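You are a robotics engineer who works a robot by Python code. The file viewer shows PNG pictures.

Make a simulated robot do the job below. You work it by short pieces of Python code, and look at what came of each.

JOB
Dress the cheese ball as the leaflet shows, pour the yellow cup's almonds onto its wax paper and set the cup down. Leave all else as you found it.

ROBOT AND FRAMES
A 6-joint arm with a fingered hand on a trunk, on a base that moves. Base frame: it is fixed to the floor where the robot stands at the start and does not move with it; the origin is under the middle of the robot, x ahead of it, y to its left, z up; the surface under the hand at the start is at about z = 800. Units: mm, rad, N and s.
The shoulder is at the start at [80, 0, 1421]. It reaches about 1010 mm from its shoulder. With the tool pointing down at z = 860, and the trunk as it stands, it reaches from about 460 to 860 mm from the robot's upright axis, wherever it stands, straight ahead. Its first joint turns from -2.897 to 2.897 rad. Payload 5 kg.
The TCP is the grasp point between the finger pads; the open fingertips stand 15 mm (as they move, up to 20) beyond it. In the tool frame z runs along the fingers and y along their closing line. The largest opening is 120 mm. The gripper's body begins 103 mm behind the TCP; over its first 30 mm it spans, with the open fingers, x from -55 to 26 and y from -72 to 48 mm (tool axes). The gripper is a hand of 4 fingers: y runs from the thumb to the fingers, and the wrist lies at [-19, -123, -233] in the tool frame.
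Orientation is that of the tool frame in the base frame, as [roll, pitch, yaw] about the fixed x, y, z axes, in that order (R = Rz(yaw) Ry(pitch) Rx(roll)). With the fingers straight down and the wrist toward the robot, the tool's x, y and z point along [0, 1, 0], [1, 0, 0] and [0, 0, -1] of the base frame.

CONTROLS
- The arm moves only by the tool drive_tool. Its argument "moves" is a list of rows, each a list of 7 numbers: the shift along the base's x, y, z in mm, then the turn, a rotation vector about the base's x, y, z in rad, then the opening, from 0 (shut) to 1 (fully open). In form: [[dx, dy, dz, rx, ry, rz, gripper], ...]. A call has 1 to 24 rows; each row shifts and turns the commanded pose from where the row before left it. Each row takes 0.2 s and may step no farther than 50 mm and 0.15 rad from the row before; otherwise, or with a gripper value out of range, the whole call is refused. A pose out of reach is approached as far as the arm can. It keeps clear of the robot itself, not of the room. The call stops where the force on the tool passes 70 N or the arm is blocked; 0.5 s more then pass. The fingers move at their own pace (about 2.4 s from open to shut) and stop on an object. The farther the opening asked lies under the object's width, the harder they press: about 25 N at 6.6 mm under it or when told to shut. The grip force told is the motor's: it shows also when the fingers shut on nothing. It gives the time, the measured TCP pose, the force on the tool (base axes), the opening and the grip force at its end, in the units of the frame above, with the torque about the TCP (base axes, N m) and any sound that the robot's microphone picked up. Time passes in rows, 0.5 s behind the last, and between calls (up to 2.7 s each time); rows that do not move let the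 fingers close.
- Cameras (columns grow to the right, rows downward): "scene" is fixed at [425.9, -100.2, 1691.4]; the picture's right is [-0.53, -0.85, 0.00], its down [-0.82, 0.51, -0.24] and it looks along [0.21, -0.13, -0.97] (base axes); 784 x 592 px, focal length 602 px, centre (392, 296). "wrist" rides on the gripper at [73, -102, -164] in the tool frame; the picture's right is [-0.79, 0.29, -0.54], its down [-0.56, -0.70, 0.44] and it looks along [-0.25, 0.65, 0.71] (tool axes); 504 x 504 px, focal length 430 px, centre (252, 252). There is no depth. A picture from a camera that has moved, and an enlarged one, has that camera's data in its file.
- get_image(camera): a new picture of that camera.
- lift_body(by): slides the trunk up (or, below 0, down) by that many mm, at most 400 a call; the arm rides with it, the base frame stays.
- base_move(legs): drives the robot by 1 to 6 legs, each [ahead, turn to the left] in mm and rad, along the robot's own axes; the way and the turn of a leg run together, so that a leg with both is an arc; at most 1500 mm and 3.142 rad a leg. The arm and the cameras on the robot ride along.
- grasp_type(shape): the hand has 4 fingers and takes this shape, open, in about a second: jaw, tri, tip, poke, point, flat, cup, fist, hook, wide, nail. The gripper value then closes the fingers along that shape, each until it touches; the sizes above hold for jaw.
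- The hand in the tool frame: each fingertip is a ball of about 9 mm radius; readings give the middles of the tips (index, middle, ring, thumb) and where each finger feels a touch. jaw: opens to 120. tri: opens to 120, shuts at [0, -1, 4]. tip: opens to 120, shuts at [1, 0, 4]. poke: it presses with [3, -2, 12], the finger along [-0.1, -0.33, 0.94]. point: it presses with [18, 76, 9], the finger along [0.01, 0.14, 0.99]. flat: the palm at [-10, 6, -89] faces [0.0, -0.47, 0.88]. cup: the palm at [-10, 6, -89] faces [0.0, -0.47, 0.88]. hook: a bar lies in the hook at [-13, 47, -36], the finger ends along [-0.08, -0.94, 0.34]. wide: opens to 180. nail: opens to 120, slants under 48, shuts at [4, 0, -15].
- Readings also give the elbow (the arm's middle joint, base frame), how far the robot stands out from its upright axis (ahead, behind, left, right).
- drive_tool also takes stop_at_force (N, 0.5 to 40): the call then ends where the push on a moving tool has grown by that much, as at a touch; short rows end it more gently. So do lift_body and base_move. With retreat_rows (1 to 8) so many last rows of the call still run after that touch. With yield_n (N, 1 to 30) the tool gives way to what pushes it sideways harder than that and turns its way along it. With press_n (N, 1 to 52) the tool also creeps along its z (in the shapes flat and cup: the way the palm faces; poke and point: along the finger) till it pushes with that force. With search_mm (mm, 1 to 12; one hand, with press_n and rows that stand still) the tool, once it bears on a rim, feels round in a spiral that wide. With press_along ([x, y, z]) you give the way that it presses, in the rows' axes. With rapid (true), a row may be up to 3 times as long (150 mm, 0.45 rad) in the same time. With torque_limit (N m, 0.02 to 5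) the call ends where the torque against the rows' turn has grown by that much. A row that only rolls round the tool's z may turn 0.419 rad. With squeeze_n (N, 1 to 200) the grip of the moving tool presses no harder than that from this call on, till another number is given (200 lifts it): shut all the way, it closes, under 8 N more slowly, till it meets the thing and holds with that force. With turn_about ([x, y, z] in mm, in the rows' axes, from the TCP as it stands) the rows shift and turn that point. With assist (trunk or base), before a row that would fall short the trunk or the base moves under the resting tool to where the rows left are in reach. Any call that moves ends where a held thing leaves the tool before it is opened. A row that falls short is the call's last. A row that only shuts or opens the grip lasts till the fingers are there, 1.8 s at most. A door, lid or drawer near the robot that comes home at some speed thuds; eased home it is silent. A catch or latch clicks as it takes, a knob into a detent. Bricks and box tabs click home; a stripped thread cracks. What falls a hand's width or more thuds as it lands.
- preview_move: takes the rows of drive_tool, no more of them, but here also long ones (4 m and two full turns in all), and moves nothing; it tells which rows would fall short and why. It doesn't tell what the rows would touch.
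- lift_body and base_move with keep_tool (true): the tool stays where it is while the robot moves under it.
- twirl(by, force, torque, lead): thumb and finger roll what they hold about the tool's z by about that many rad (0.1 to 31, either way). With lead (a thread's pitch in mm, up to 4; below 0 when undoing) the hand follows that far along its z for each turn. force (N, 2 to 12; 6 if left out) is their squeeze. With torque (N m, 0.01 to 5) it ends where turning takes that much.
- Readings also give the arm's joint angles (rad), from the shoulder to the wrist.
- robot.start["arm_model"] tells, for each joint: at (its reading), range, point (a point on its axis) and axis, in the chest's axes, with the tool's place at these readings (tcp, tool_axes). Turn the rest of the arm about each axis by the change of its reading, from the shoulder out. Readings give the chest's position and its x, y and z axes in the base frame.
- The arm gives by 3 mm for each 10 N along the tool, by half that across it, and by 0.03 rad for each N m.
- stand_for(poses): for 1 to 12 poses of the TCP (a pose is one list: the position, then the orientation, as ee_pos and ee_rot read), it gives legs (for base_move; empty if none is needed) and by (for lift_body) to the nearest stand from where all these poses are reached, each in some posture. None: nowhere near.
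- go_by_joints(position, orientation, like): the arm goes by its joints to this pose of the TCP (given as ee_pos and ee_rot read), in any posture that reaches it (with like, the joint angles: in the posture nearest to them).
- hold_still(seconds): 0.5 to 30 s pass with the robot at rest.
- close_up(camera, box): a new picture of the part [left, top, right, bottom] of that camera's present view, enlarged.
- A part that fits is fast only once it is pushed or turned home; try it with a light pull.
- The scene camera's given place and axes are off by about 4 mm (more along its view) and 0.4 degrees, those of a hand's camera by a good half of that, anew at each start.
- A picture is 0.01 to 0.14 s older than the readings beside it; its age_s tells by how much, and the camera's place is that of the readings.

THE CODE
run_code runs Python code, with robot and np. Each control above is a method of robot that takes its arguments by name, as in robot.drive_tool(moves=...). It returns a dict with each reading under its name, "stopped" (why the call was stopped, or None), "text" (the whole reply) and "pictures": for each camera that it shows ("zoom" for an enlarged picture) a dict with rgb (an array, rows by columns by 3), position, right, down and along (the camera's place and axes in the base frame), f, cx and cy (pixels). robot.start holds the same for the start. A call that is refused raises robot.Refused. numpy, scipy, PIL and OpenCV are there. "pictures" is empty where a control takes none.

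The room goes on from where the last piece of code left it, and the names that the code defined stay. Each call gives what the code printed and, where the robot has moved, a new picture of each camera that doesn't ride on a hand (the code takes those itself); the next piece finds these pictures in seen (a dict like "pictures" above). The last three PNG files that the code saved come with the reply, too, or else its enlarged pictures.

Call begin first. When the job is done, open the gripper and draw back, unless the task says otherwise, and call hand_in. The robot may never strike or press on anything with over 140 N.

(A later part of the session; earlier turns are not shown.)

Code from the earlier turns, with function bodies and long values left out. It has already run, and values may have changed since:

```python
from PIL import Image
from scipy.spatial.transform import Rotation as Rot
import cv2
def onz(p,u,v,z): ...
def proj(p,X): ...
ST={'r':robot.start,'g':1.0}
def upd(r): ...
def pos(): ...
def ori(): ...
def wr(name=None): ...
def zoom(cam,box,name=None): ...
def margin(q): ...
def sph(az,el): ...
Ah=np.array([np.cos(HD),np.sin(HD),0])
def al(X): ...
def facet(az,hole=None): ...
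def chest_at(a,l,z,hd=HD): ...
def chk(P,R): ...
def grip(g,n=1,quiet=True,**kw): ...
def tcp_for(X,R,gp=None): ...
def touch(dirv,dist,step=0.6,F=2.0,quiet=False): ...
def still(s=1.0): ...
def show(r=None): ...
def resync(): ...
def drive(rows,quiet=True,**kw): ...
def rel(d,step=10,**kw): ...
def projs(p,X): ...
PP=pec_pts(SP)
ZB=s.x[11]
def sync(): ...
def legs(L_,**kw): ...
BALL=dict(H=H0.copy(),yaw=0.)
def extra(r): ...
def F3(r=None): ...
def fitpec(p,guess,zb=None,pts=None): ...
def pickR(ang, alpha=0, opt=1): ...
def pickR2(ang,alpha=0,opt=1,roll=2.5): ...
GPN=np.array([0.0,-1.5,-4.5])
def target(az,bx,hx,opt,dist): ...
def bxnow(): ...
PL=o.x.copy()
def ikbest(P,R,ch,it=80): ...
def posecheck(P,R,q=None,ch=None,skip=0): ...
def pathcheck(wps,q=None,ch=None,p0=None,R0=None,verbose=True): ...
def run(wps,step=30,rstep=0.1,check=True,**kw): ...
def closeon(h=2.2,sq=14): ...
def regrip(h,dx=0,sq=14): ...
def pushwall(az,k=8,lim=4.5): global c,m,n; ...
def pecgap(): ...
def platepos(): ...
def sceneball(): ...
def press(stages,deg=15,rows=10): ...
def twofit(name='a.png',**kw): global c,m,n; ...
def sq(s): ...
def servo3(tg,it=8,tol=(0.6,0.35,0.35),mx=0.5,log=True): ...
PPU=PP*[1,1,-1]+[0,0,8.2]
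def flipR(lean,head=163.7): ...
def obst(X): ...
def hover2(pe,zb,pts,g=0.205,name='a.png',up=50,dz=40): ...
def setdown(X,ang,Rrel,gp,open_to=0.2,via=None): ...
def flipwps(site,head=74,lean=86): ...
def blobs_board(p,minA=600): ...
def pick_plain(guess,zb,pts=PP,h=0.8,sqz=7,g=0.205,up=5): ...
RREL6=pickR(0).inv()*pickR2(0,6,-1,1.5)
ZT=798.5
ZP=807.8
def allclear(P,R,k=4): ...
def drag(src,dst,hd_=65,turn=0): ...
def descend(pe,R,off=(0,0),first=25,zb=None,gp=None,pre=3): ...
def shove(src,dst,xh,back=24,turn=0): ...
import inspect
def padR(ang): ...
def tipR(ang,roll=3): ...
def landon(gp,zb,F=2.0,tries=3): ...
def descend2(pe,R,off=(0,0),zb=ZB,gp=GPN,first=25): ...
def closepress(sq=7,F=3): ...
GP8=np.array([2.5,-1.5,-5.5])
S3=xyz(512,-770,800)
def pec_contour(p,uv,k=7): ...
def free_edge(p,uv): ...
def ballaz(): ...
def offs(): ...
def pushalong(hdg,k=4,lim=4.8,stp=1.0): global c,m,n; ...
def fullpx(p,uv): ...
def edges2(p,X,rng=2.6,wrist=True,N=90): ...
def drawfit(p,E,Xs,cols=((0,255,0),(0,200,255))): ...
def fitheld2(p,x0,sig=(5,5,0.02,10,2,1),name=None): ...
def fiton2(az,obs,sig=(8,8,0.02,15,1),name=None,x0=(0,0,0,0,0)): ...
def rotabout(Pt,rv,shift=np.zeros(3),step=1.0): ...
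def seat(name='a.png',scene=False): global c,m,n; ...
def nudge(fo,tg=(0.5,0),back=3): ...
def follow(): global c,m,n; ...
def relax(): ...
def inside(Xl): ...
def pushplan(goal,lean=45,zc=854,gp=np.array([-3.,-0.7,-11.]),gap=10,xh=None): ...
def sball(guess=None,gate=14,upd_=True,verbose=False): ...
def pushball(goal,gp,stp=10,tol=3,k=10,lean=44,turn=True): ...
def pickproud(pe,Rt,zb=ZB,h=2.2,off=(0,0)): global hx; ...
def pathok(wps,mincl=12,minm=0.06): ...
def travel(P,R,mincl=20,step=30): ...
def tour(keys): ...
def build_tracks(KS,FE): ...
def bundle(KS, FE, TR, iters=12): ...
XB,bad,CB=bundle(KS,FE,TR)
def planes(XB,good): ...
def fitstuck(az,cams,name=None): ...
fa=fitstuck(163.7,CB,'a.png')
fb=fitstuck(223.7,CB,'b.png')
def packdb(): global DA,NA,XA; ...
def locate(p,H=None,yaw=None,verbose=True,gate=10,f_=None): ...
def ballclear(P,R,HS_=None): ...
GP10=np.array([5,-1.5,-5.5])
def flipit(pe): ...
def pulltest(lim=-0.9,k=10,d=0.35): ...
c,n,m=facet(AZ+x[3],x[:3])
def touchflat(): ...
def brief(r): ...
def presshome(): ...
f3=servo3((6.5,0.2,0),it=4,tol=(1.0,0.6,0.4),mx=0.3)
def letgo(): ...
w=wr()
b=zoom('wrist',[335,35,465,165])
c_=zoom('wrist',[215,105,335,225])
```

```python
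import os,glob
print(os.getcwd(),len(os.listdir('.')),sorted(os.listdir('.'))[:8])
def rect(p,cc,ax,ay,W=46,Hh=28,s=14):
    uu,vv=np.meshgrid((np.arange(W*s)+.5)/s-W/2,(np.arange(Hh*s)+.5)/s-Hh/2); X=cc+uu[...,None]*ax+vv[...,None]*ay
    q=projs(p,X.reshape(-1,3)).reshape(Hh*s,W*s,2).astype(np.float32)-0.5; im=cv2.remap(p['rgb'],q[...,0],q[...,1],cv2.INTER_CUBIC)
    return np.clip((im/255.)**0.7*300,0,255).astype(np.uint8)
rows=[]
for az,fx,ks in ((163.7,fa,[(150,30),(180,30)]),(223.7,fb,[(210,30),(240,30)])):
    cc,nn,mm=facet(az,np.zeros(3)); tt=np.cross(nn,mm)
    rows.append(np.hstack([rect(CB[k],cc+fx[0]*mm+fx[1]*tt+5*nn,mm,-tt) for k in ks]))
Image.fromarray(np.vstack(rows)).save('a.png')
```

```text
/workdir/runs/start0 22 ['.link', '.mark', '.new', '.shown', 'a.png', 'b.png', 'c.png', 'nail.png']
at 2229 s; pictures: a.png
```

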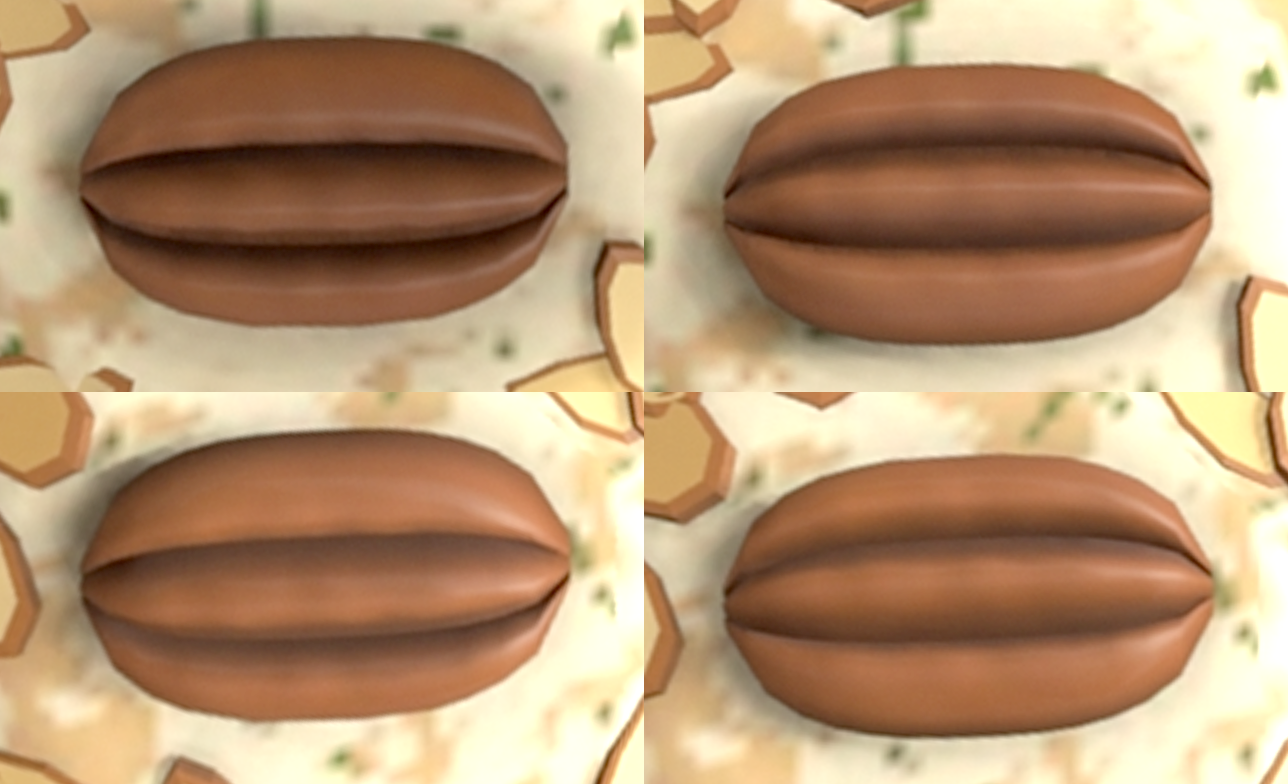

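```python
print(sball() or sball(BALL['H']), BALL)
X=onz(w,128,394,ZP+8); pe0,e=fitpec(zoom('wrist',[75,340,185,450]),np.array([X[0],X[1],20.]),ZP,PPU); print(pe0,e,np.linalg.norm(pe0[:2]-PL[:2]))
for ang in (pe0[2]-20,pe0[2],pe0[2]+20,pe0[2]+140,pe0[2]+160,pe0[2]+180):
  for ln in (-10,0,6):
    Rt=pickR2(ang,ln,-1,1.5); Ps=[tcp_for(np.r_[pe0[:2],ZP+dz],Rt,GP8) for dz in (0,20,50)]
    print(round(ang),ln,[ballclear(P,Rt) for P in Ps],[posecheck(P,Rt) for P in Ps[:1]],chk(Ps[0],Rt))
```

```text
(array([ 530.8, -579.5,  934. ,    6.7]), np.int64(683)) {'H': array([ 530.767, -579.487,  934.   ]), 'yaw': np.float64(6.707121881002124)}
[ 519.688 -472.096    9.946] 0.17463909530272806 58.601763938451896
-10 -10 [(-17, 'iPIP'), (-16, 'iPIP'), (-6, 'iPIP')] [(-19, 'iPIP', 'ball')] (True, 0.14)
-10 0 [(-13, 'iPIP'), (-12, 'iPIP'), (-3, 'iPIP')] [(-15, 'iPIP', 'ball')] (True, 0.14)
-10 6 [(-10, 'iPIP'), (-9, 'iPIP'), (0, 'iDIP')] [(-13, 'iPIP', 'ball')] (True, 0.16)
10 -10 [(-15, 'x14'), (-12, 'iPIP'), (-4, 'x14')] [(-15, 'iPIP', 'ball')] (True, 0.19)
10 0 [(-13, 'iPIP'), (-14, 'iPIP'), (-5, 'iPIP')] [(-18, 'iPIP', 'ball')] (True, 0.25)
10 6 [(-16, 'iPIP'), (-13, 'iPIP'), (-5, 'iPIP')] [(-18, 'iPIP', 'ball')] (True, 0.3)
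30 -10 [(-21, 'x15'), (-19, 'x15'), (-6, 'x15')] [(-8, 'ringMCP', 'ball')] (True, 0.32)
30 0 [(-24, 'x15'), (-23, 'x15'), (-11, 'x15')] [(-12, 'ringMCP', 'ball')] (True, 0.42)
30 6 [(-24, 'x15'), (-24, 'x15'), (-12, 'x15')] [(-13, 'ringMCP', 'ball')] (True, 0.49)
150 -10 [(4, 'tbase'), (8, 'tMP'), (10, 'tIP')] [(-4, 'iDIP', 'plate')] (True, 0.73)
150 0 [(-10, 'tbase'), (-1, 'tbase'), (7, 'tIP')] [(-16, 'tbase', 'ball')] (True, 0.62)
150 6 [(-17, 'tbase'), (-9, 'tbase'), (4, 'tMP')] [(-24, 'tbase', 'ball')] (True, 0.57)
170 -10 [(-11, 'tbase'), (-7, 'tMP'), (-2, 'tIP')] [(-17, 'tbase', 'ball')] (True, 0.56)
170 0 [(-18, 'tbase'), (-11, 'tMP'), (-3, 'tIP')] [(-25, 'tbase', 'ball')] (True, 0.47)
170 6 [(-22, 'tbase'), (-14, 'tMP'), (-4, 'tIP')] [(-28, 'tbase', 'ball')] (True, 0.43)
190 -10 [(-19, 'tbase'), (-14, 'tMP'), (-6, 'tIP')] [(-25, 'tbase', 'ball')] (True, 0.39)
190 0 [(-17, 'tbase'), (-13, 'tMP'), (-6, 'tIP')] [(-23, 'tbase', 'ball')] (True, 0.34)
190 6 [(-15, 'tbase'), (-12, 'tMP'), (-6, 'tIP')] [(-21, 'tbase', 'ball')] (True, 0.34)
at 2229 s; pictures: 2388_zoom.png, 2389_zoom.png
```

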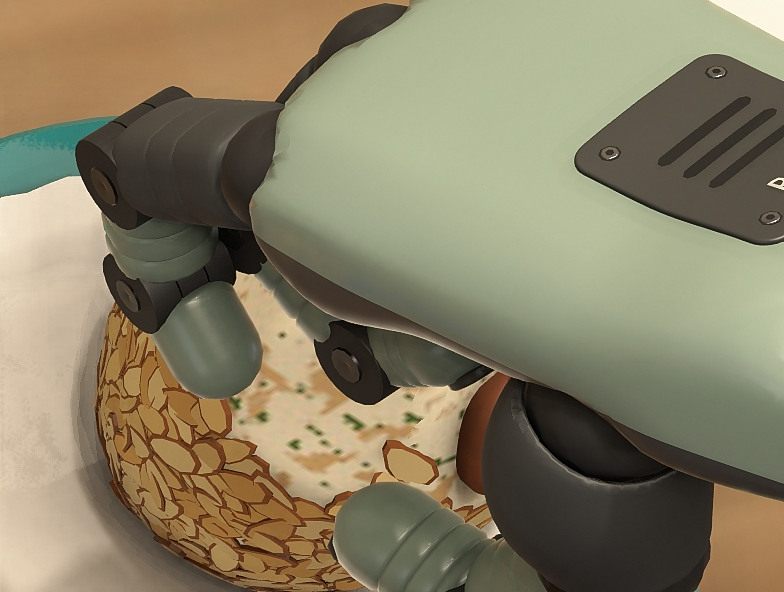

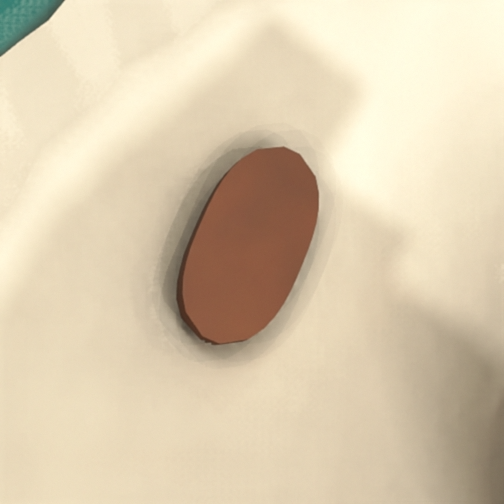

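```python
Rt=pickR2(pe0[2]+93,-8,-1,1.5); grip(0.38)
P=tcp_for(np.r_[pe0[:2],ZP],Rt,GP10); print([ballclear(P+[0,0,dz],Rt) for dz in (0,20,50)],posecheck(P,Rt))
run([(P+[0,15,130],Rt),(P+[0,4,30],Rt)],step=15); r=still(0.5); show()
tz=descend2(np.r_[pe0[:2],pe0[2]+93],Rt,off=(0,-1),zb=ZP,gp=GP10,first=22); z0=zoom('wrist',[150,230,350,430])
assert tz<ZP+3.5
z1,z2=closeon(0.2,6); Image.fromarray(np.hstack([z0['rgb'],z1['rgb'],z2['rgb']])).save('a.png')
```

```text
[(15, 'ring'), (15, 'ring'), (21, 'ring')] (6, 'iDIP', 'plate')
 wp [ 523. -462.  933.] ok True margin 0.34 minJ2 0.24 jump 0.07 (70, 'ring', 'ball') [-0.49  0.24  0.    1.9  -0.1  -1.46 -0.09]
 wp [ 523. -473.  833.] ok True margin 0.60 minJ2 0.16 jump 0.06 (16, 'ring', 'ball') [-0.47  0.16  0.    1.7  -0.09 -1.18 -0.08]
[523.5, -473.0, 834.1] F [0.01, 0.06, 0.23] op 45.0 gf 0.1 (array([  2.9,  31.8, -15.1]), array([  3.4, -32.1, -17.8])) touch None None
[523.6, -477.3, 802.4] F [-0.12, -0.22, 1.43] op 46.2 gf 0.0 (array([  2.9,  31.8, -15.1]), array([  3. , -33.1, -17.1])) touch [[6.9, 27.8, -4.6], None, None, None] None
tool point z 807.1037827518481
[523.6, -477.3, 802.6] F [-0.53, -0.21, 2.0] op 28.8 gf 6.1 (array([  3.8,  23.2, -14.6]), array([  2.5, -25.5, -15.6])) touch [[4.7, 17.4, -13.6], None, None, [4.3, -18.7, -13.4]] None
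[523.6, -477.3, 802.3] F [-0.1, 0.03, 1.38] op 29.2 gf 6.1 (array([  3.8,  23.2, -14.6]), array([  3.4, -24.8, -17.6])) touch [[4.9, 16.5, -12.2], None, None, [4.7, -18.2, -14.9]] None
[521.8, -477.4, 812.6] F [-0.15, 0.13, 0.02] op 28.8 gf 6.1 (array([  3.8,  23.2, -14.6]), array([  2.9, -25.1, -16.1])) touch [[5.8, 17.1, -12.8], None, None, [4.0, -17.4, -13.6]] None
at 2249 s; pictures: scene, a.png
```

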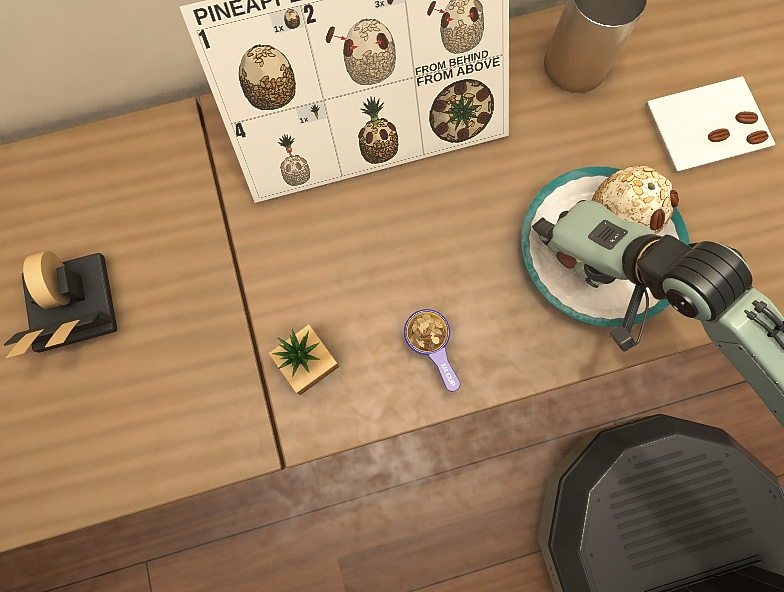

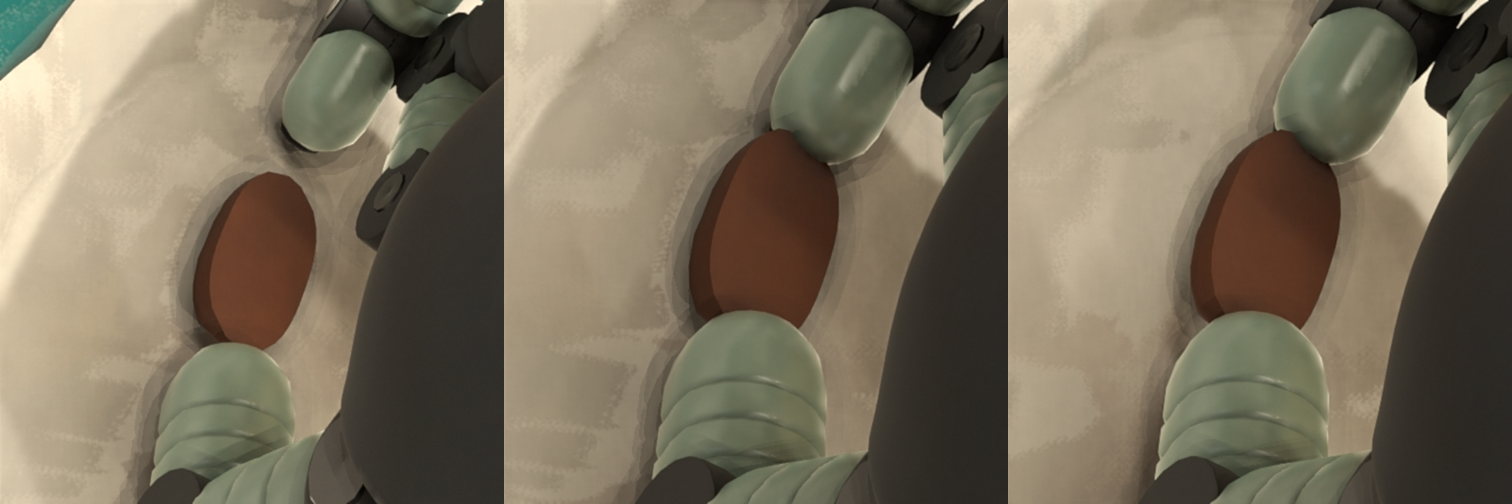

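```python
Rc=pickR2(103,-8,-1,1.5)
run([(ST['C']+[-10,10,50],None),(np.array([450,-465,872.]),Rc)],step=15)
r=upd(robot.base_move(legs=[[-92,0]],keep_tool=True)); resync(); show(); print(al([*r['robot x, y, heading'][:2],0]))
Rc2=pickR2(150,-8,-1,1.5)
wps=[(np.array([400,-500,868.]),Rc),(np.array([385,-580,865.]),Rc),(np.array([380,-690,860.]),pickR2(115,-8,-1,1.5)),(np.r_[S3[:2]+Ah[:2]*20,824],Rc2)]
run(wps,step=18); show()
r=rel([0,0,-18],step=4); r=touch([0,0,-1],14,step=0.6,F=2,quiet=True); show(); r=drive([[0,0,0,0,0,0,0.38]]*3); r=rel([0,0,18],step=4)
Xg=pos()+ori().apply([5,-0.5,-8]); pe=hover2(np.r_[Xg[:2],57],ZT,PPU,up=3,g=0.22)
```

```text
wp [ 513. -467.  863.] ok True margin 0.73 minJ2 0.15 jump 0.05 (15, 'ring', 'ball') [-0.49  0.15  0.    1.8  -0.11 -1.28 -0.07]
 wp [ 450. -465.  872.] ok True margin 0.57 minJ2 0.02 jump 0.07 (26, 'ring', 'ball') [-0.53  0.02  0.    1.99 -0.12 -1.34 -0.05]
[450.9, -467.2, 871.7] F [0.0, -0.2, -0.4] op 28.8 gf 5.7 (array([  3.8,  23.2, -14.6]), array([  3.7, -25.7, -16. ])) touch [[4.2, 17.9, -12.7], None, None, [3.6, -17.9, -13.7]] None
[ -43.372 -558.21     0.   ]
 wp [ 400. -500.  868.] ok True margin 0.65 minJ2 0.08 jump 0.05 (37, 'ring', 'ball') [-0.36  0.08  0.    1.91 -0.01 -1.3  -0.2 ]
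 wp [ 385. -580.  865.] ok True margin 0.62 minJ2 0.04 jump 0.05 (35, 'iPIP', 'pec163') [-0.15  0.04  0.    1.94  0.12 -1.31 -0.4 ]
 wp [ 380. -690.  860.] ok True margin 0.59 minJ2 0.05 jump 0.11 (34, 'iPIP', 'pec163') [ 0.17  0.14  0.    1.81  0.43 -1.41 -0.89]
 wp [ 295. -888.  824.] ok True margin 0.21 minJ2 0.16 jump 0.12 (36, 'tIP', 'table') [ 0.64  0.48  0.    1.21  0.69 -1.8  -1.89]
[293.6, -888.3, 824.0] F [0.9, -0.7, 0.5] op 29.2 gf 6.1 (array([  3.8,  23.2, -14.6]), array([  2.6, -25.1, -16.6])) touch [[3.8, 16.7, -12.8], None, None, [4.0, -17.6, -14.4]] None
[293.0, -887.9, 796.8] F [0.3, 0.4, 0.8] op 29.3 gf 6.5 (array([  3.8,  23.2, -14.6]), array([  2.6, -25.1, -16.6])) touch [[4.0, 16.3, -13.1], None, None, [4.4, -17.5, -14.7]] stopped in row 20: the force on the tool changed by as much as was asked; the commanded pose now lies on the row's line, as far along as the tool got
 wp [ 270. -902.  837.] ok True margin 0.26 minJ2 0.10 jump 0.12 (28, 'tIP', 'table') [ 0.54  0.1   0.    1.8   0.16 -1.27 -0.25]
 wp [ 270. -902.  834.] ok True margin 0.74 minJ2 0.10 jump 0.01 (47, 'iDIP', 'table') [ 0.54  0.1   0.    1.79  0.16 -1.26 -0.25]
pecan [ 289.822 -886.766   53.001] 0.38832641832993287
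at 2277 s; pictures: scene, a.png
```

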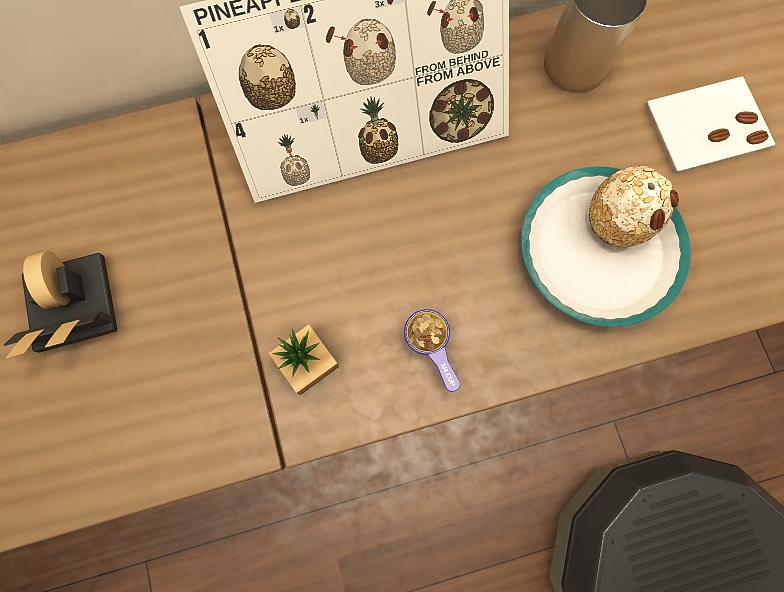

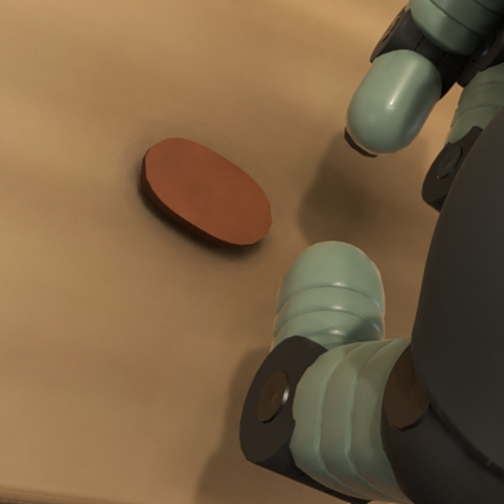

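```python
w=flipit(pe)
```

```text
[285.6, -891.6, 794.2] F [-0.01, 0.09, 0.76] op 26.6 gf 0.0 (array([  3.9,  23.5, -15. ]), array([  4. , -22.4, -16.3])) touch [None, None, None, [-1.9, -16.4, -5.6]] None
[285.7, -892.3, 795.1] F [-0.11, -0.2, 1.29] op 26.7 gf 0.0 (array([  3.9,  23.5, -15. ]), array([  2.8, -22.7, -16.1])) touch [None, None, None, [-1.9, -15.7, -5.6]] None
tool point z 800.8268583254668
[284.6, -891.8, 794.3] F [0.05, 0.25, 1.31] op 12.8 gf 7.0 (array([  4.8,  14.2, -14.7]), array([  3.4, -19.2, -17.8])) touch [[3.9, 8.1, -15.3], None, None, [3.8, -11.4, -14.2]] None
[284.5, -891.8, 794.1] F [-0.39, -0.3, 0.69] op 13.6 gf 5.7 (array([  4.8,  14.2, -14.7]), array([  3.4, -19.2, -17.8])) touch [[5.4, 8.4, -14.2], None, None, [3.4, -12.0, -15.5]] None
[284.5, -892.0, 803.6] F [-0.06, -0.23, -0.1] op 13.6 gf 5.5 (array([  4.8,  14.2, -14.7]), array([  3.4, -19.2, -17.8])) touch [[5.4, 8.2, -15.4], None, None, [4.0, -11.0, -13.9]] None
 wp [ 285. -893.  849.] ok True margin 0.73 minJ2 0.09 jump 0.07 (40, 'tIP', 'table') [ 0.54  0.1   0.    1.81  0.2  -1.27 -0.14]
 wp [ 269. -909.  882.] ok True margin 0.63 minJ2 0.06 jump 0.07 (66, 'tIP', 'table') [ 0.42  0.06  0.    1.94 -0.07 -1.24 -0.57]
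 wp [ 274. -894.  884.] ok True margin 0.62 minJ2 -0.06 jump 0.15 (17, 'cam', 'table') [-0.02 -0.05  0.    1.52 -1.57 -0.94  0.12]
 wp [ 274. -894.  832.] ok True margin 1.06 minJ2 -0.04 jump 0.07 (10, 'cam', 'table') [-0.02 -0.01  0.    1.32 -1.69 -0.95  0.32]
[274.0, -893.9, 832.5] F [0.07, 0.02, 0.08] op 13.3 gf 5.6 (array([  4.8,  14.2, -14.7]), array([  3.1, -19.1, -16. ])) touch [[4.2, 6.4, -14.5], None, None, [3.4, -12.4, -12.8]] None
[274.3, -894.4, 824.4] F [0.15, 0.27, 1.15] op 13.2 gf 6.0 (array([  4.8,  14.2, -14.7]), array([  1.3, -19.3, -17.8])) touch [[4.0, 7.7, -15.2], None, None, [3.0, -11.3, -13.0]] None
[ 276.091 -882.695  800.171]
[279.2, -881.8, 818.9] F [0.8, 0.8, 0.9] op 11.4 gf 3.4 (array([  5. ,  12.8, -15.1]), array([  3.1, -17.9, -16.7])) touch [[6.2, 6.5, -9.2], None, None, [4.0, -10.5, -7.7]] None
 wp [ 278. -882.  879.] ok True margin 1.02 minJ2 -0.04 jump 0.08 (9, 'cam', 'table') [-0.06 -0.04  0.    1.5  -1.57 -0.98  0.13]
 wp [ 271. -897.  885.] ok True margin 0.53 minJ2 -0.06 jump 0.15 (24, 'cam', 'table') [ 0.61  0.17  0.    1.85  0.35 -1.48 -0.54]
at 2320 s; pictures: scene, a.png
```

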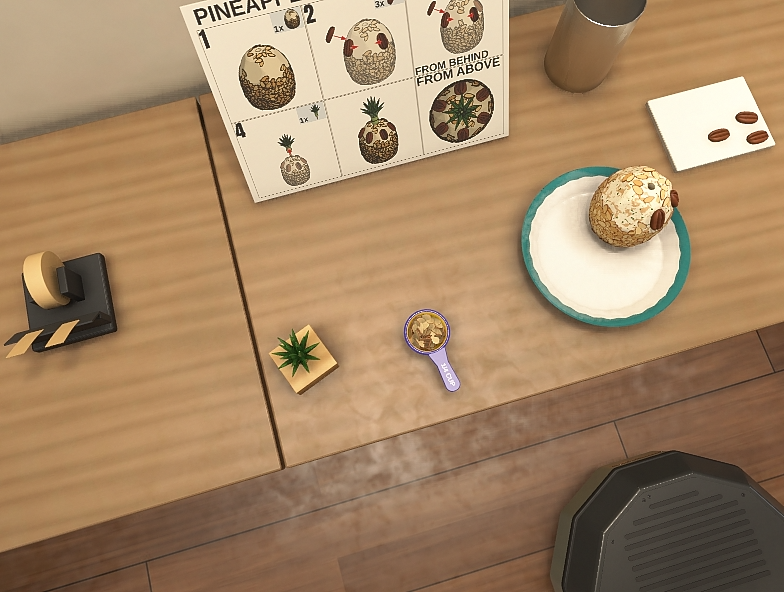

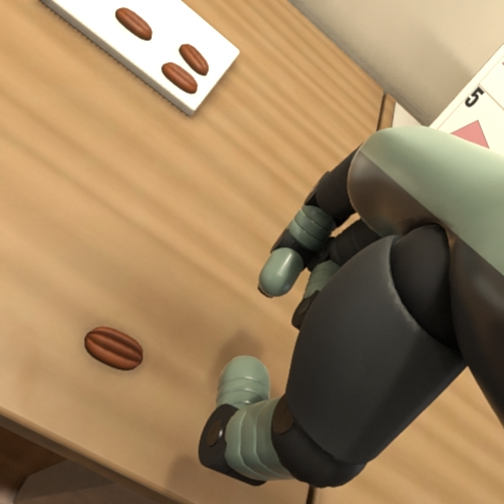

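```python
X=onz(w,114,348,ZT+4); pe0,e=fitpec(zoom('wrist',[55,290,175,410]),np.array([X[0],X[1],75.]),ZT,PP)
pe=hover2(pe0,ZT,PP,up=5,g=0.205); Rt=pickR2(pe[2],6,-1,1.5); tz=descend2(pe,Rt,zb=ZT,gp=GPN,off=(1,0)); assert tz<ZT+2.5
z1,z2=closeon(0.8,7); assert ST['r']['opening']>9
run([(ST['C']+[10,0,85],None)],step=20); r=legs([[85,0]]); resync()
setdown(np.array([562,-747,ZB]),74,RREL6,np.array([0,-1.5,-4.5])); r=rel([0,0,50],step=15)
def endR(az,which,yaw=0):
    cc,nn,mm=facet(az+yaw,np.zeros(3)); y=mm*(1 if which=='F' else -1); z=-nn; return Rot.from_matrix(np.array([np.cross(y,z),y,z]).T)
sav=dict(BALL)
for az in (103.7,283.7,343.7,43.7):
    H=np.r_[PL[:2]-55*sph(az+6,0)[:2],934]; BALL['H']=H; BALL['yaw']=6; cc,nn,mm=facet(az+6,H)
    for wh in 'FT':
        R=endR(az,wh,6); P=tcp_for(cc,R,np.array([0,0,-2.5])); res=[]
        for l_ in (-1000,-850,-700,-557,-400,-250,-100):
            for a_ in (-100,50):
                for z_ in (1200,1330,1460):
                    q=ikbest(P,R,chest_at(a_,l_,z_),it=40)
                    if q is not None and q[1]>-0.2 and posecheck(P,R,q,chest_at(a_,l_,z_),skip=9)[0]>10: res.append((round(margin(q),2),l_,a_,z_))
        print(az,wh,posecheck(P,R,skip=9),sorted(res)[::-1][:5])
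BALL.update(sav)
```

```text
wp [ 271. -877.  839.] ok True margin 0.56 minJ2 0.12 jump 0.03 (52, 'iDIP', 'table') [ 0.6   0.12  0.    1.77  0.39 -1.38 -0.65]
 wp [ 271. -877.  834.] ok True margin 0.64 minJ2 0.12 jump 0.01 (47, 'iDIP', 'table') [ 0.6   0.12  0.    1.76  0.39 -1.37 -0.65]
pecan [ 283.627 -857.241   76.701] 0.2146667639445332
[285.7, -856.2, 794.6] F [0.07, -0.28, 0.77] op 24.6 gf 0.0 (array([  3.8,  20.5, -15.2]), array([  3.3, -23. , -16. ])) touch [None, None, None, [-2.3, -15.2, -6.8]] None
[285.5, -856.0, 794.4] F [0.24, 1.02, 1.84] op 24.5 gf 0.1 (array([  3.8,  20.5, -15.2]), array([  1.9, -21.7, -15.6])) touch [None, None, None, [-2.6, -15.4, -7.3]] None
tool point z 798.8265513032417
[285.4, -857.4, 794.1] F [-0.11, -0.05, 1.89] op 12.6 gf 7.0 (array([  4.5,  14.7, -14.8]), array([  3.7, -17.5, -15.1])) touch [[-0.7, 6.6, -8.2], None, None, [-1.3, -11.3, -7.1]] None
[285.3, -857.4, 794.1] F [-0.01, 0.11, 2.52] op 12.6 gf 7.4 (array([  4.5,  14.7, -14.8]), array([  3.7, -17.5, -15.1])) touch [[0.1, 6.7, -7.9], None, None, [-0.3, -11.2, -6.8]] None
[285.1, -855.5, 804.6] F [0.11, 0.35, 0.1] op 12.0 gf 7.0 (array([  4.5,  14.7, -14.8]), array([  3.7, -17.5, -15.1])) touch [[-0.6, 8.0, -6.7], None, None, [-1.4, -11.3, -7.2]] None
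 wp [ 295. -855.  890.] ok True margin 0.52 minJ2 0.12 jump 0.05 (39, 'tIP', 'table') [ 0.57  0.17  0.    1.85  0.45 -1.49 -0.5 ]
base [  41.564 -559.003    0.   ] -15.813635145610723 None
 wp [ 372. -879.  892.] ok True margin 0.51 minJ2 0.17 jump 0.00 (105, 'tIP', 'table') [ 0.57  0.17  0.    1.85  0.45 -1.49 -0.5 ]
 wp [ 564. -747.  887.] ok True margin 0.54 minJ2 0.17 jump 0.05 (88, 'tIP', 'ball') [ 0.09  0.35  0.    1.57  0.15 -1.26 -0.05]
 wp [ 564. -747.  819.] ok True margin 0.80 minJ2 0.33 jump 0.06 (32, 'tIP', 'table') [ 0.09  0.33  0.    1.41  0.16 -1.08 -0.08]
tool point z 811.0312050921372
103.7 F (50, 'wrist', 'cup') [(1.12, -100, -100, 1330), (0.96, -100, -100, 1200), (0.93, -250, -100, 1200), (0.92, -250, -100, 1330), (0.84, -100, 50, 1330)]
103.7 T (73, 'palm', 'ball') [(0.61, -250, -100, 1460), (0.59, -100, -100, 1460), (0.56, -400, -100, 1460), (0.45, -100, 50, 1460), (0.4, -250, 50, 1460)]
283.7 F (53, 'wrist', 'table') []
283.7 T (73, 'palm', 'ball') [(0.29, -700, 50, 1460), (0.26, -557, -100, 1330), (0.24, -700, -100, 1200), (0.23, -850, 50, 1330), (0.19, -400, -100, 1330)]
343.7 F (-35, 'wrist', 'leaflet') []
343.7 T (73, 'palm', 'ball') [(0.18, -557, 50, 1460), (0.12, -250, 50, 1460), (0.06, -400, 50, 1460), (0.03, -700, 50, 1330)]
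43.7 F (53, 'wrist', 'table') [(0.06, -100, 50, 1330)]
43.7 T (73, 'palm', 'ball') [(0.31, -100, 50, 1460), (0.22, -100, -100, 1200), (0.2, -557, 50, 1460), (0.19, -700, 50, 1330), (0.17, -250, 50, 1460)]
at 2356 s; pictures: scene, a.png
```

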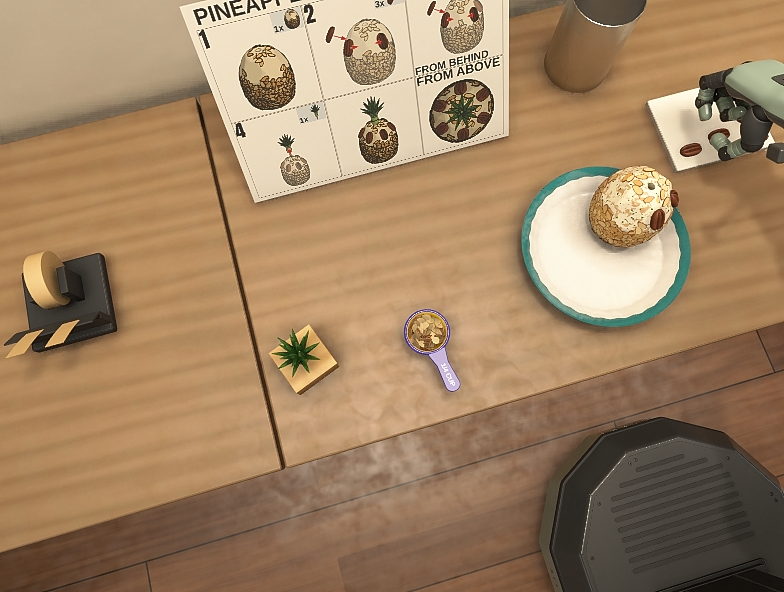

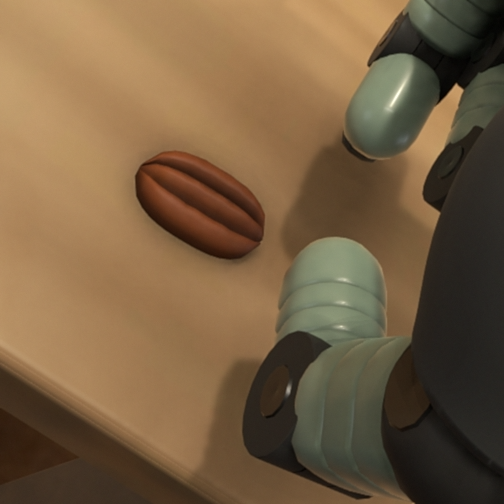

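```python
T1=np.array([435,-775,ZT]); print(al(T1))
pe=hover2(np.array([560,-803,74.]),ZB,PP,up=10,g=0.205); Rt=pickR2(pe[2],6,-1,1.5); tz=descend2(pe,Rt,zb=ZB,gp=GPN); assert tz<ZB+2.5
z1,z2=closeon(0.8,7); assert ST['r']['opening']>9
setdown(T1,145,RREL6,np.array([0,-1.5,-4.5])); r=rel([0,0,25],step=10)
def hoverE(pe,zb,g=0.33,name='a.png'):
    R=pickR(pe[2]-90); P=tcp_for([pe[0],pe[1],zb+42],R,GPN)+R.apply([-26,-4,0])
    grip(g); run([(P+[0,0,5],R),(P,R)],step=20); r=still(0.5)
    z=zoom('wrist',[90,230,330,470],name); pe2,e=fitpec(z,pe,zb,PP); sync(); print('pecan',pe2,e); return pe2
pe=hoverE(np.r_[T1[:2],145],ZT)
for z_ in (1330,1400,1460,1520):
    out=[]
    for a_ in (-150,-100,-50,0,50):
        cc,nn,mm=facet(103.7+BALL['yaw'],BALL['H']); R=endR(103.7,'T',BALL['yaw']); q=ikbest(tcp_for(cc,R,np.array([0,0,-2.5])),R,chest_at(a_,-557,z_),it=60)
        out.append(None if q is None else (round(margin(q),2),q.round(1).tolist()))
    print(z_,out)
```

```text
[ 635.032 -621.759  798.5  ]
 wp [ 548. -822.  857.] ok True margin 0.79 minJ2 0.35 jump 0.03 (70, 'iDIP', 'table') [ 0.19  0.38  0.    1.46  0.12 -1.21 -0.2 ]
 wp [ 548. -822.  847.] ok True margin 0.82 minJ2 0.38 jump 0.03 (60, 'iDIP', 'table') [ 0.19  0.38  0.    1.44  0.12 -1.18 -0.2 ]
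pecan [ 560.441 -803.848   73.099] 0.13791148246160317
[561.2, -802.0, 805.9] F [1.01, -0.13, 1.66] op 24.3 gf 0.1 (array([  4.8,  20.2, -14.7]), array([  3.1, -21.5, -16.2])) touch [None, None, None, [-2.1, -16.0, -6.8]] None
tool point z 810.3309507362288
[560.9, -802.3, 807.2] F [0.46, 0.09, 1.65] op 12.2 gf 7.2 (array([  5.4,  13.3, -14.7]), array([  3.1, -19. , -17.8])) touch [[0.2, 7.0, -7.1], None, None, [-2.2, -11.8, -6.9]] None
[560.9, -802.3, 807.2] F [0.26, -0.2, 1.87] op 12.2 gf 6.5 (array([  5.4,  13.3, -14.7]), array([  3.1, -19. , -17.8])) touch [[0.2, 7.4, -6.4], None, None, [-2.2, -11.7, -7.1]] None
[562.6, -803.4, 817.1] F [-0.12, -0.03, 0.27] op 11.4 gf 6.9 (array([  5.1,  13.3, -13.2]), array([  3.1, -19. , -17.8])) touch [[0.0, 7.3, -7.1], None, None, [-1.2, -12.8, -6.5]] None
 wp [ 562. -802.  890.] ok True margin 0.75 minJ2 0.37 jump 0.07 (54, 'tIP', 'table') [ 0.18  0.39  0.    1.52  0.19 -1.26 -0.13]
 wp [ 436. -773.  874.] ok True margin 0.13 minJ2 0.38 jump 0.12 (87, 'tIP', 'table') [ 0.37  0.46  0.    1.37  0.71 -1.88 -1.37]
 wp [ 436. -773.  806.] ok True margin 0.18 minJ2 0.45 jump 0.07 (19, 'tIP', 'table') [ 0.37  0.45  0.    1.19  0.68 -1.73 -1.5 ]
tool point z 800.1341553045122
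 wp [ 418. -795.  841.] ok True margin 0.25 minJ2 0.04 jump 0.12 (48, 'tIP', 'table') [ 0.17  0.04  0.    1.88 -0.1  -1.28  0.15]
 wp [ 418. -795.  836.] ok True margin 0.70 minJ2 0.04 jump 0.01 (49, 'iDIP', 'table') [ 0.17  0.04  0.    1.86 -0.1  -1.27  0.15]
pecan [ 437.851 -779.522  148.03 ] 0.173251026043802
1330 [(0.38, [-0.4, 1.1, 0.0, 0.4, -0.4, -1.4, -1.7]), (0.31, [-0.5, 0.9, 0.0, 0.9, -0.4, -1.7, -1.8]), (0.17, [-0.5, 0.7, 0.0, 1.2, -0.4, -1.8, -1.8]), (0.07, [-0.5, 0.6, 0.0, 1.4, -0.4, -1.9, -1.8]), None]
1400 [None, (0.5, [-0.5, 0.9, 0.0, 0.7, -0.4, -1.5, -1.7]), (0.34, [-0.5, 0.7, 0.0, 1.1, -0.4, -1.7, -1.8]), (0.23, [-0.5, 0.6, 0.0, 1.3, -0.4, -1.8, -1.8]), (0.14, [-0.6, 0.4, 0.0, 1.5, -0.4, -1.9, -1.8])]
1460 [None, (0.21, [-0.5, 1.0, 0.0, 0.2, -0.4, -1.2, -1.6]), (0.51, [-0.5, 0.7, 0.0, 0.9, -0.4, -1.5, -1.7]), (0.38, [-0.5, 0.5, 0.0, 1.1, -0.4, -1.6, -1.7]), (0.29, [-0.6, 0.4, 0.0, 1.3, -0.4, -1.7, -1.7])]
1520 [None, None, (0.49, [-0.5, 0.8, 0.0, 0.5, -0.4, -1.3, -1.6]), (0.56, [-0.5, 0.6, 0.0, 0.9, -0.4, -1.4, -1.6]), (0.45, [-0.6, 0.4, 0.0, 1.1, -0.4, -1.6, -1.6])]
at 2394 s; pictures: scene, a.png
```

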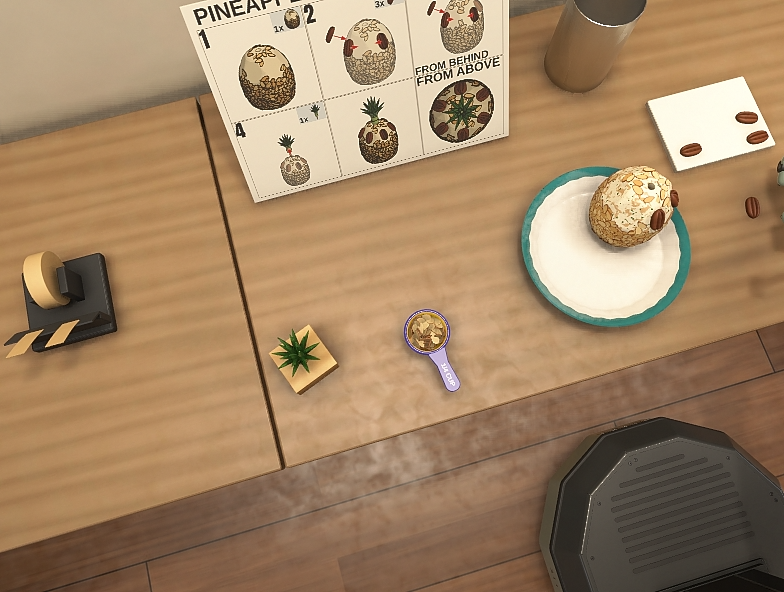

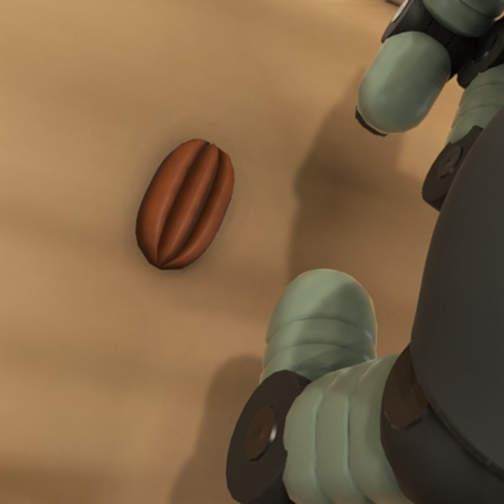

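```python
GPE=np.array([3.,-1.,-5.])
def endpick(pe,zb,h=2.0,sqz=10):
    Rt=pickR2(pe[2]-90,1,-1,2.0); tz=descend2(np.r_[pe[:2],pe[2]-90],Rt,zb=zb,gp=GPE); assert tz<zb+2.8
    z0=zoom('wrist',[170,250,330,410]); z1,z2=closeon(h,sqz); Image.fromarray(np.hstack([z0['rgb'],z1['rgb'],z2['rgb']])).save('a.png'); return z2
z2=endpick(pe,ZT)
```

```text
[437.8, -781.4, 794.2] F [0.04, -0.2, 0.46] op 40.5 gf 0.1 (array([  2.5,  28.1, -14.2]), array([  2. , -30.1, -16.9])) touch [None, None, None, [2.0, -29.3, -7.8]] None
[437.6, -781.6, 794.1] F [-0.2, -0.32, 1.39] op 40.6 gf 0.2 (array([  2.5,  28.1, -14.2]), array([  3.3, -29.5, -17.9])) touch [None, None, None, [3.1, -30.1, -7.3]] None
tool point z 799.1381984307275
[438.1, -780.2, 796.6] F [0.12, 0.28, 1.44] op 27.1 gf 6.9 (array([  4.1,  22. , -13.9]), array([  4.8, -24.6, -16.2])) touch [[0.8, 16.3, -6.7], None, None, [1.9, -17.3, -6.3]] None
[438.1, -780.2, 796.6] F [0.2, 0.65, 1.79] op 26.5 gf 4.2 (array([  4.1,  22. , -13.9]), array([  3.3, -24.3, -16.5])) touch [[0.6, 17.3, -7.1], None, None, [0.8, -17.5, -5.9]] None
[437.3, -779.3, 806.4] F [-0.16, 0.16, -0.06] op 26.4 gf 4.5 (array([  4.1,  22. , -13.9]), array([  3.3, -24.3, -16.5])) touch [[1.1, 16.8, -5.8], None, None, [1.2, -18.0, -5.5]] None
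at 2411 s; pictures: scene, a.png
```

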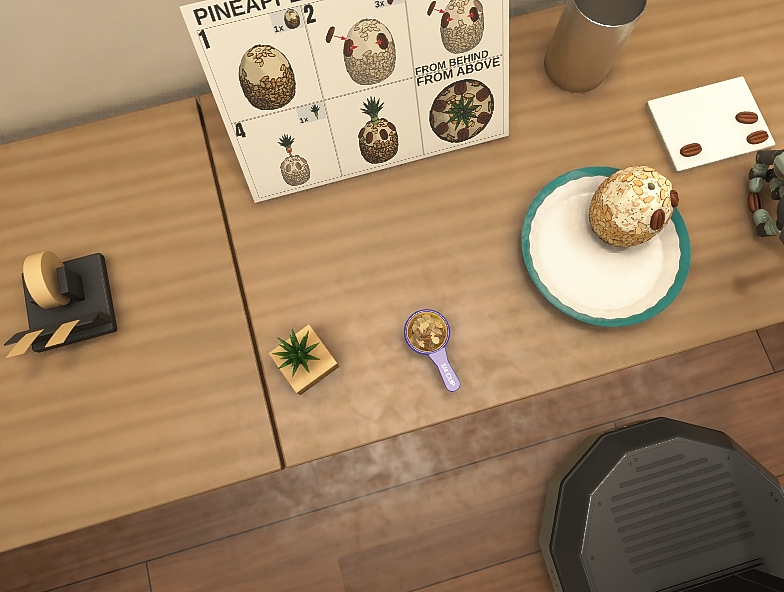

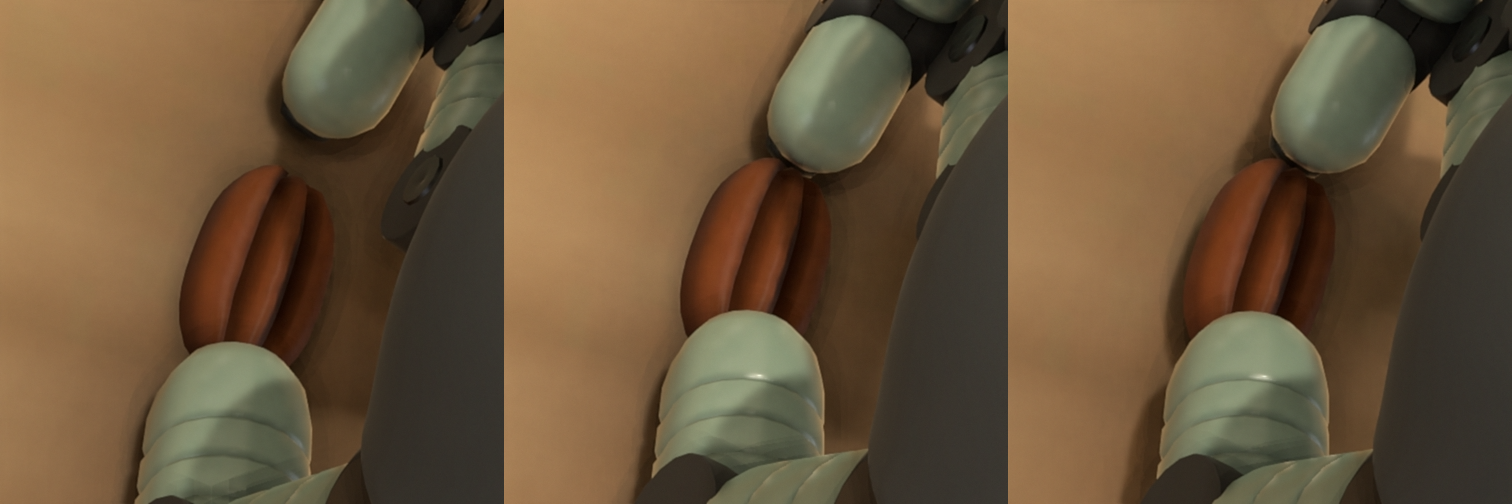

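```python
r=still(6); show(); ims=[zoom('wrist',[200,270,320,390])['rgb']]
r=touch([0,0,-1],14,step=0.5,F=1.6,quiet=True)
def mt(k=4):
    T=[];Fz=[];zz=[];op=[];gf=[]
    for i in range(k):
        r=still(0.5); T.append([r['touch'][0] or [0,0,0],r['touch'][3] or [0,0,0]]); Fz.append(r['mean force'][2]); zz.append(r['ee_pos'][2]); op.append(r['opening']); gf.append(r['grip_force'])
    print('Fz %.1f z %.1f op %.1f gf %.1f'%(np.mean(Fz),np.mean(zz),np.mean(op),np.mean(gf)),np.mean(T,0).round(1).tolist())
for Fp in (2,5,8):
    r=drive([[0,0,0,0,0,0,0.0]]*8,press_n=Fp,press_along=[0,0,-1],squeeze_n=12); mt(); ims.append(zoom('wrist',[200,270,320,390])['rgb'])
r=rel([0,0,10],step=2); mt(); ims.append(zoom('wrist',[200,270,320,390])['rgb'])
Image.fromarray(np.hstack([cv2.resize(i,(360,360)) for i in ims])).save('a.png')
```

```text
[437.3, -779.3, 806.4] F [0.07, 0.0, -0.06] op 26.4 gf 4.4 (array([  4.1,  22. , -13.9]), array([  3.3, -24.3, -16.5])) touch [[0.7, 16.4, -5.9], None, None, [1.1, -18.0, -5.4]] None
Fz 0.7 z 797.0 op 27.1 gf 5.5 [[0.8, 16.9, -6.8], [0.7, -18.2, -6.1]]
Fz 6.2 z 796.5 op 27.1 gf 11.6 [[1.1, 17.0, -7.2], [0.8, -18.0, -7.0]]
Fz 7.2 z 795.7 op 27.3 gf 12.2 [[2.0, 17.3, -6.8], [1.3, -17.8, -6.9]]
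Fz -0.0 z 801.5 op 26.8 gf 12.0 [[1.2, 15.5, -7.0], [2.1, -17.8, -5.9]]
at 2437 s; pictures: scene, a.png
```

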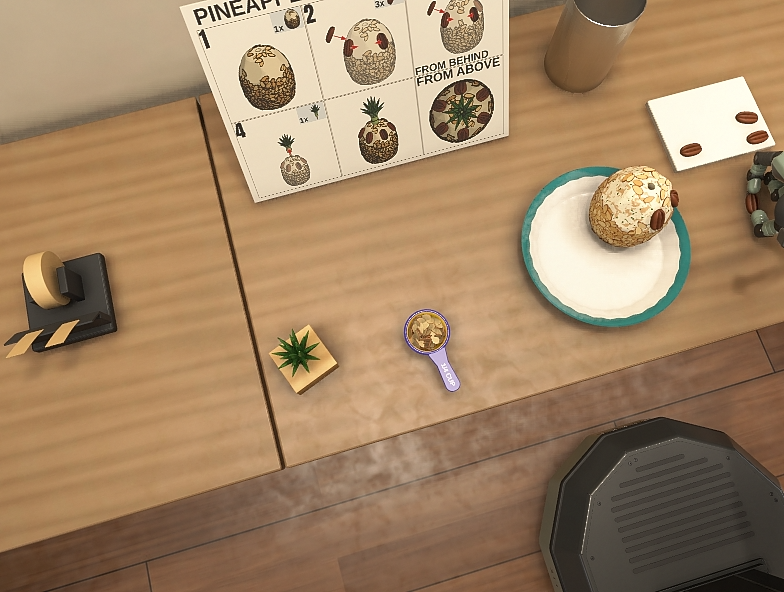

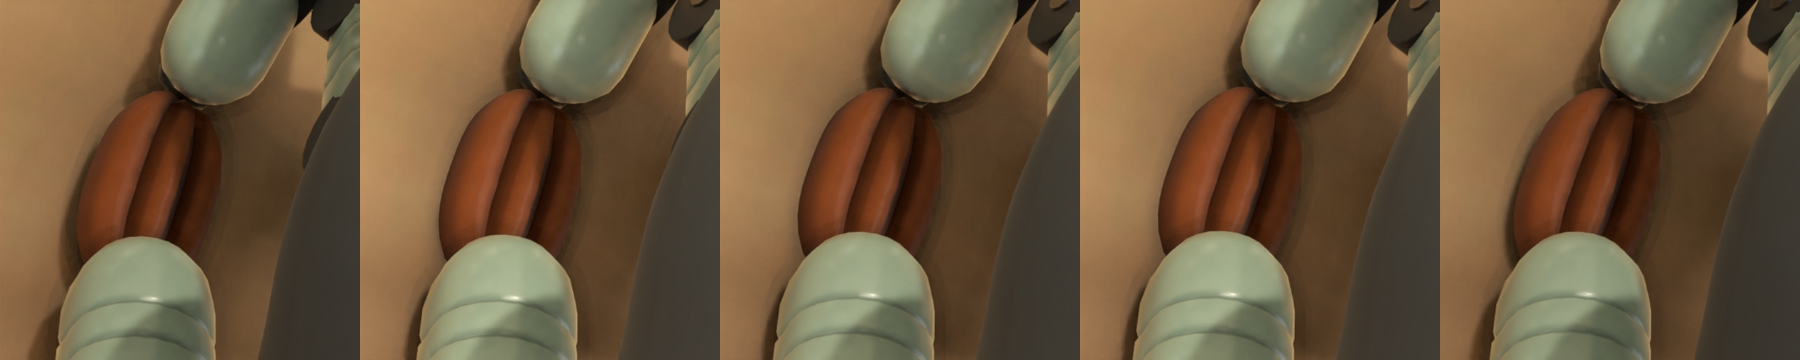

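```python
EXC={'side':((300,158),76,(249,350),92),'end':((335,105),80,(240,385),92)}; MODE='end'
src=inspect.getsource(edges2).replace("if np.linalg.norm(F_-[300,158])<76 or np.linalg.norm(F_-[249,np.clip(F_[1],350,500)])<92 or F_[0]>383: continue","ic,ir,tc,tr=EXC[MODE]\n            if np.linalg.norm(F_-ic)<ir or np.linalg.norm(F_-[tc[0],np.clip(F_[1],tc[1],520)])<tr or F_[0]>383: continue")
exec(src)
sq(9); run([(ST['C']+[0,0,60],None)],step=15)
r=upd(robot.lift_body(by=100)); resync(); r=legs([[-25,0]]); resync(); show()
HE0=np.array([1.5,0.5,-2.8,90,-1,2.]); hx=HE0.copy()
AZ=103.7;OPT=-1
P,R,c,n,m=target(AZ,bxnow(),hx,OPT,30); P0=target(AZ,bxnow(),hx,OPT,0)[0]
wps=[(np.array([440,-660,1000.]),pickR(100)),(np.array([480,-520,1000.]),pickR(160)),(P+n*30+[0,0,15],R),(P,R)]
print(pathcheck(wps+[(P0,R)]))
```

```text
wp [ 439. -781.  865.] ok True margin 0.66 minJ2 0.04 jump 0.06 (37, 'tIP', 'table') [ 0.14  0.07  0.    1.91 -0.07 -1.29  0.14]
base [  15.871 -562.349    0.   ] -16.100114043176134 None
[414.2, -773.2, 962.1] F [0.7, -0.7, -0.4] op 26.7 gf 4.4 (array([  4.3,  22.1, -14.2]), array([  2.9, -25.2, -15.9])) touch [[1.3, 16.0, -7.1], None, None, [0.6, -18.7, -7.0]] None
 wp [ 440. -660. 1000.] ok True margin 0.51 minJ2 0.06 jump 0.08 (97, 'iDIP', 'ball') [ 0.06  0.15  0.    1.93  0.3  -1.5  -0.45]
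 wp [ 480. -520. 1000.] ok True margin 0.25 minJ2 0.16 jump 0.07 (79, 'iDIP', 'ball') [-0.13  0.42  0.    1.53  0.64 -1.76 -1.19]
 wp [ 501. -496.  950.] ok True margin 0.19 minJ2 0.43 jump 0.08 (72, 'iDIP', 'ball') [-0.63  0.53  0.    1.19 -0.37 -1.72 -1.62]
 wp [ 510. -520.  920.] ok True margin 0.34 minJ2 0.53 jump 0.05 (40, 'iDIP', 'ball') [-0.59  0.53  0.    1.09 -0.37 -1.62 -1.63]
 wp [ 519. -544.  905.] ok True margin 0.42 minJ2 0.53 jump 0.03 (13, 'iDIP', 'ball') [-0.54  0.54  0.    1.03 -0.37 -1.55 -1.65]
True
at 2443 s; pictures: scene
```

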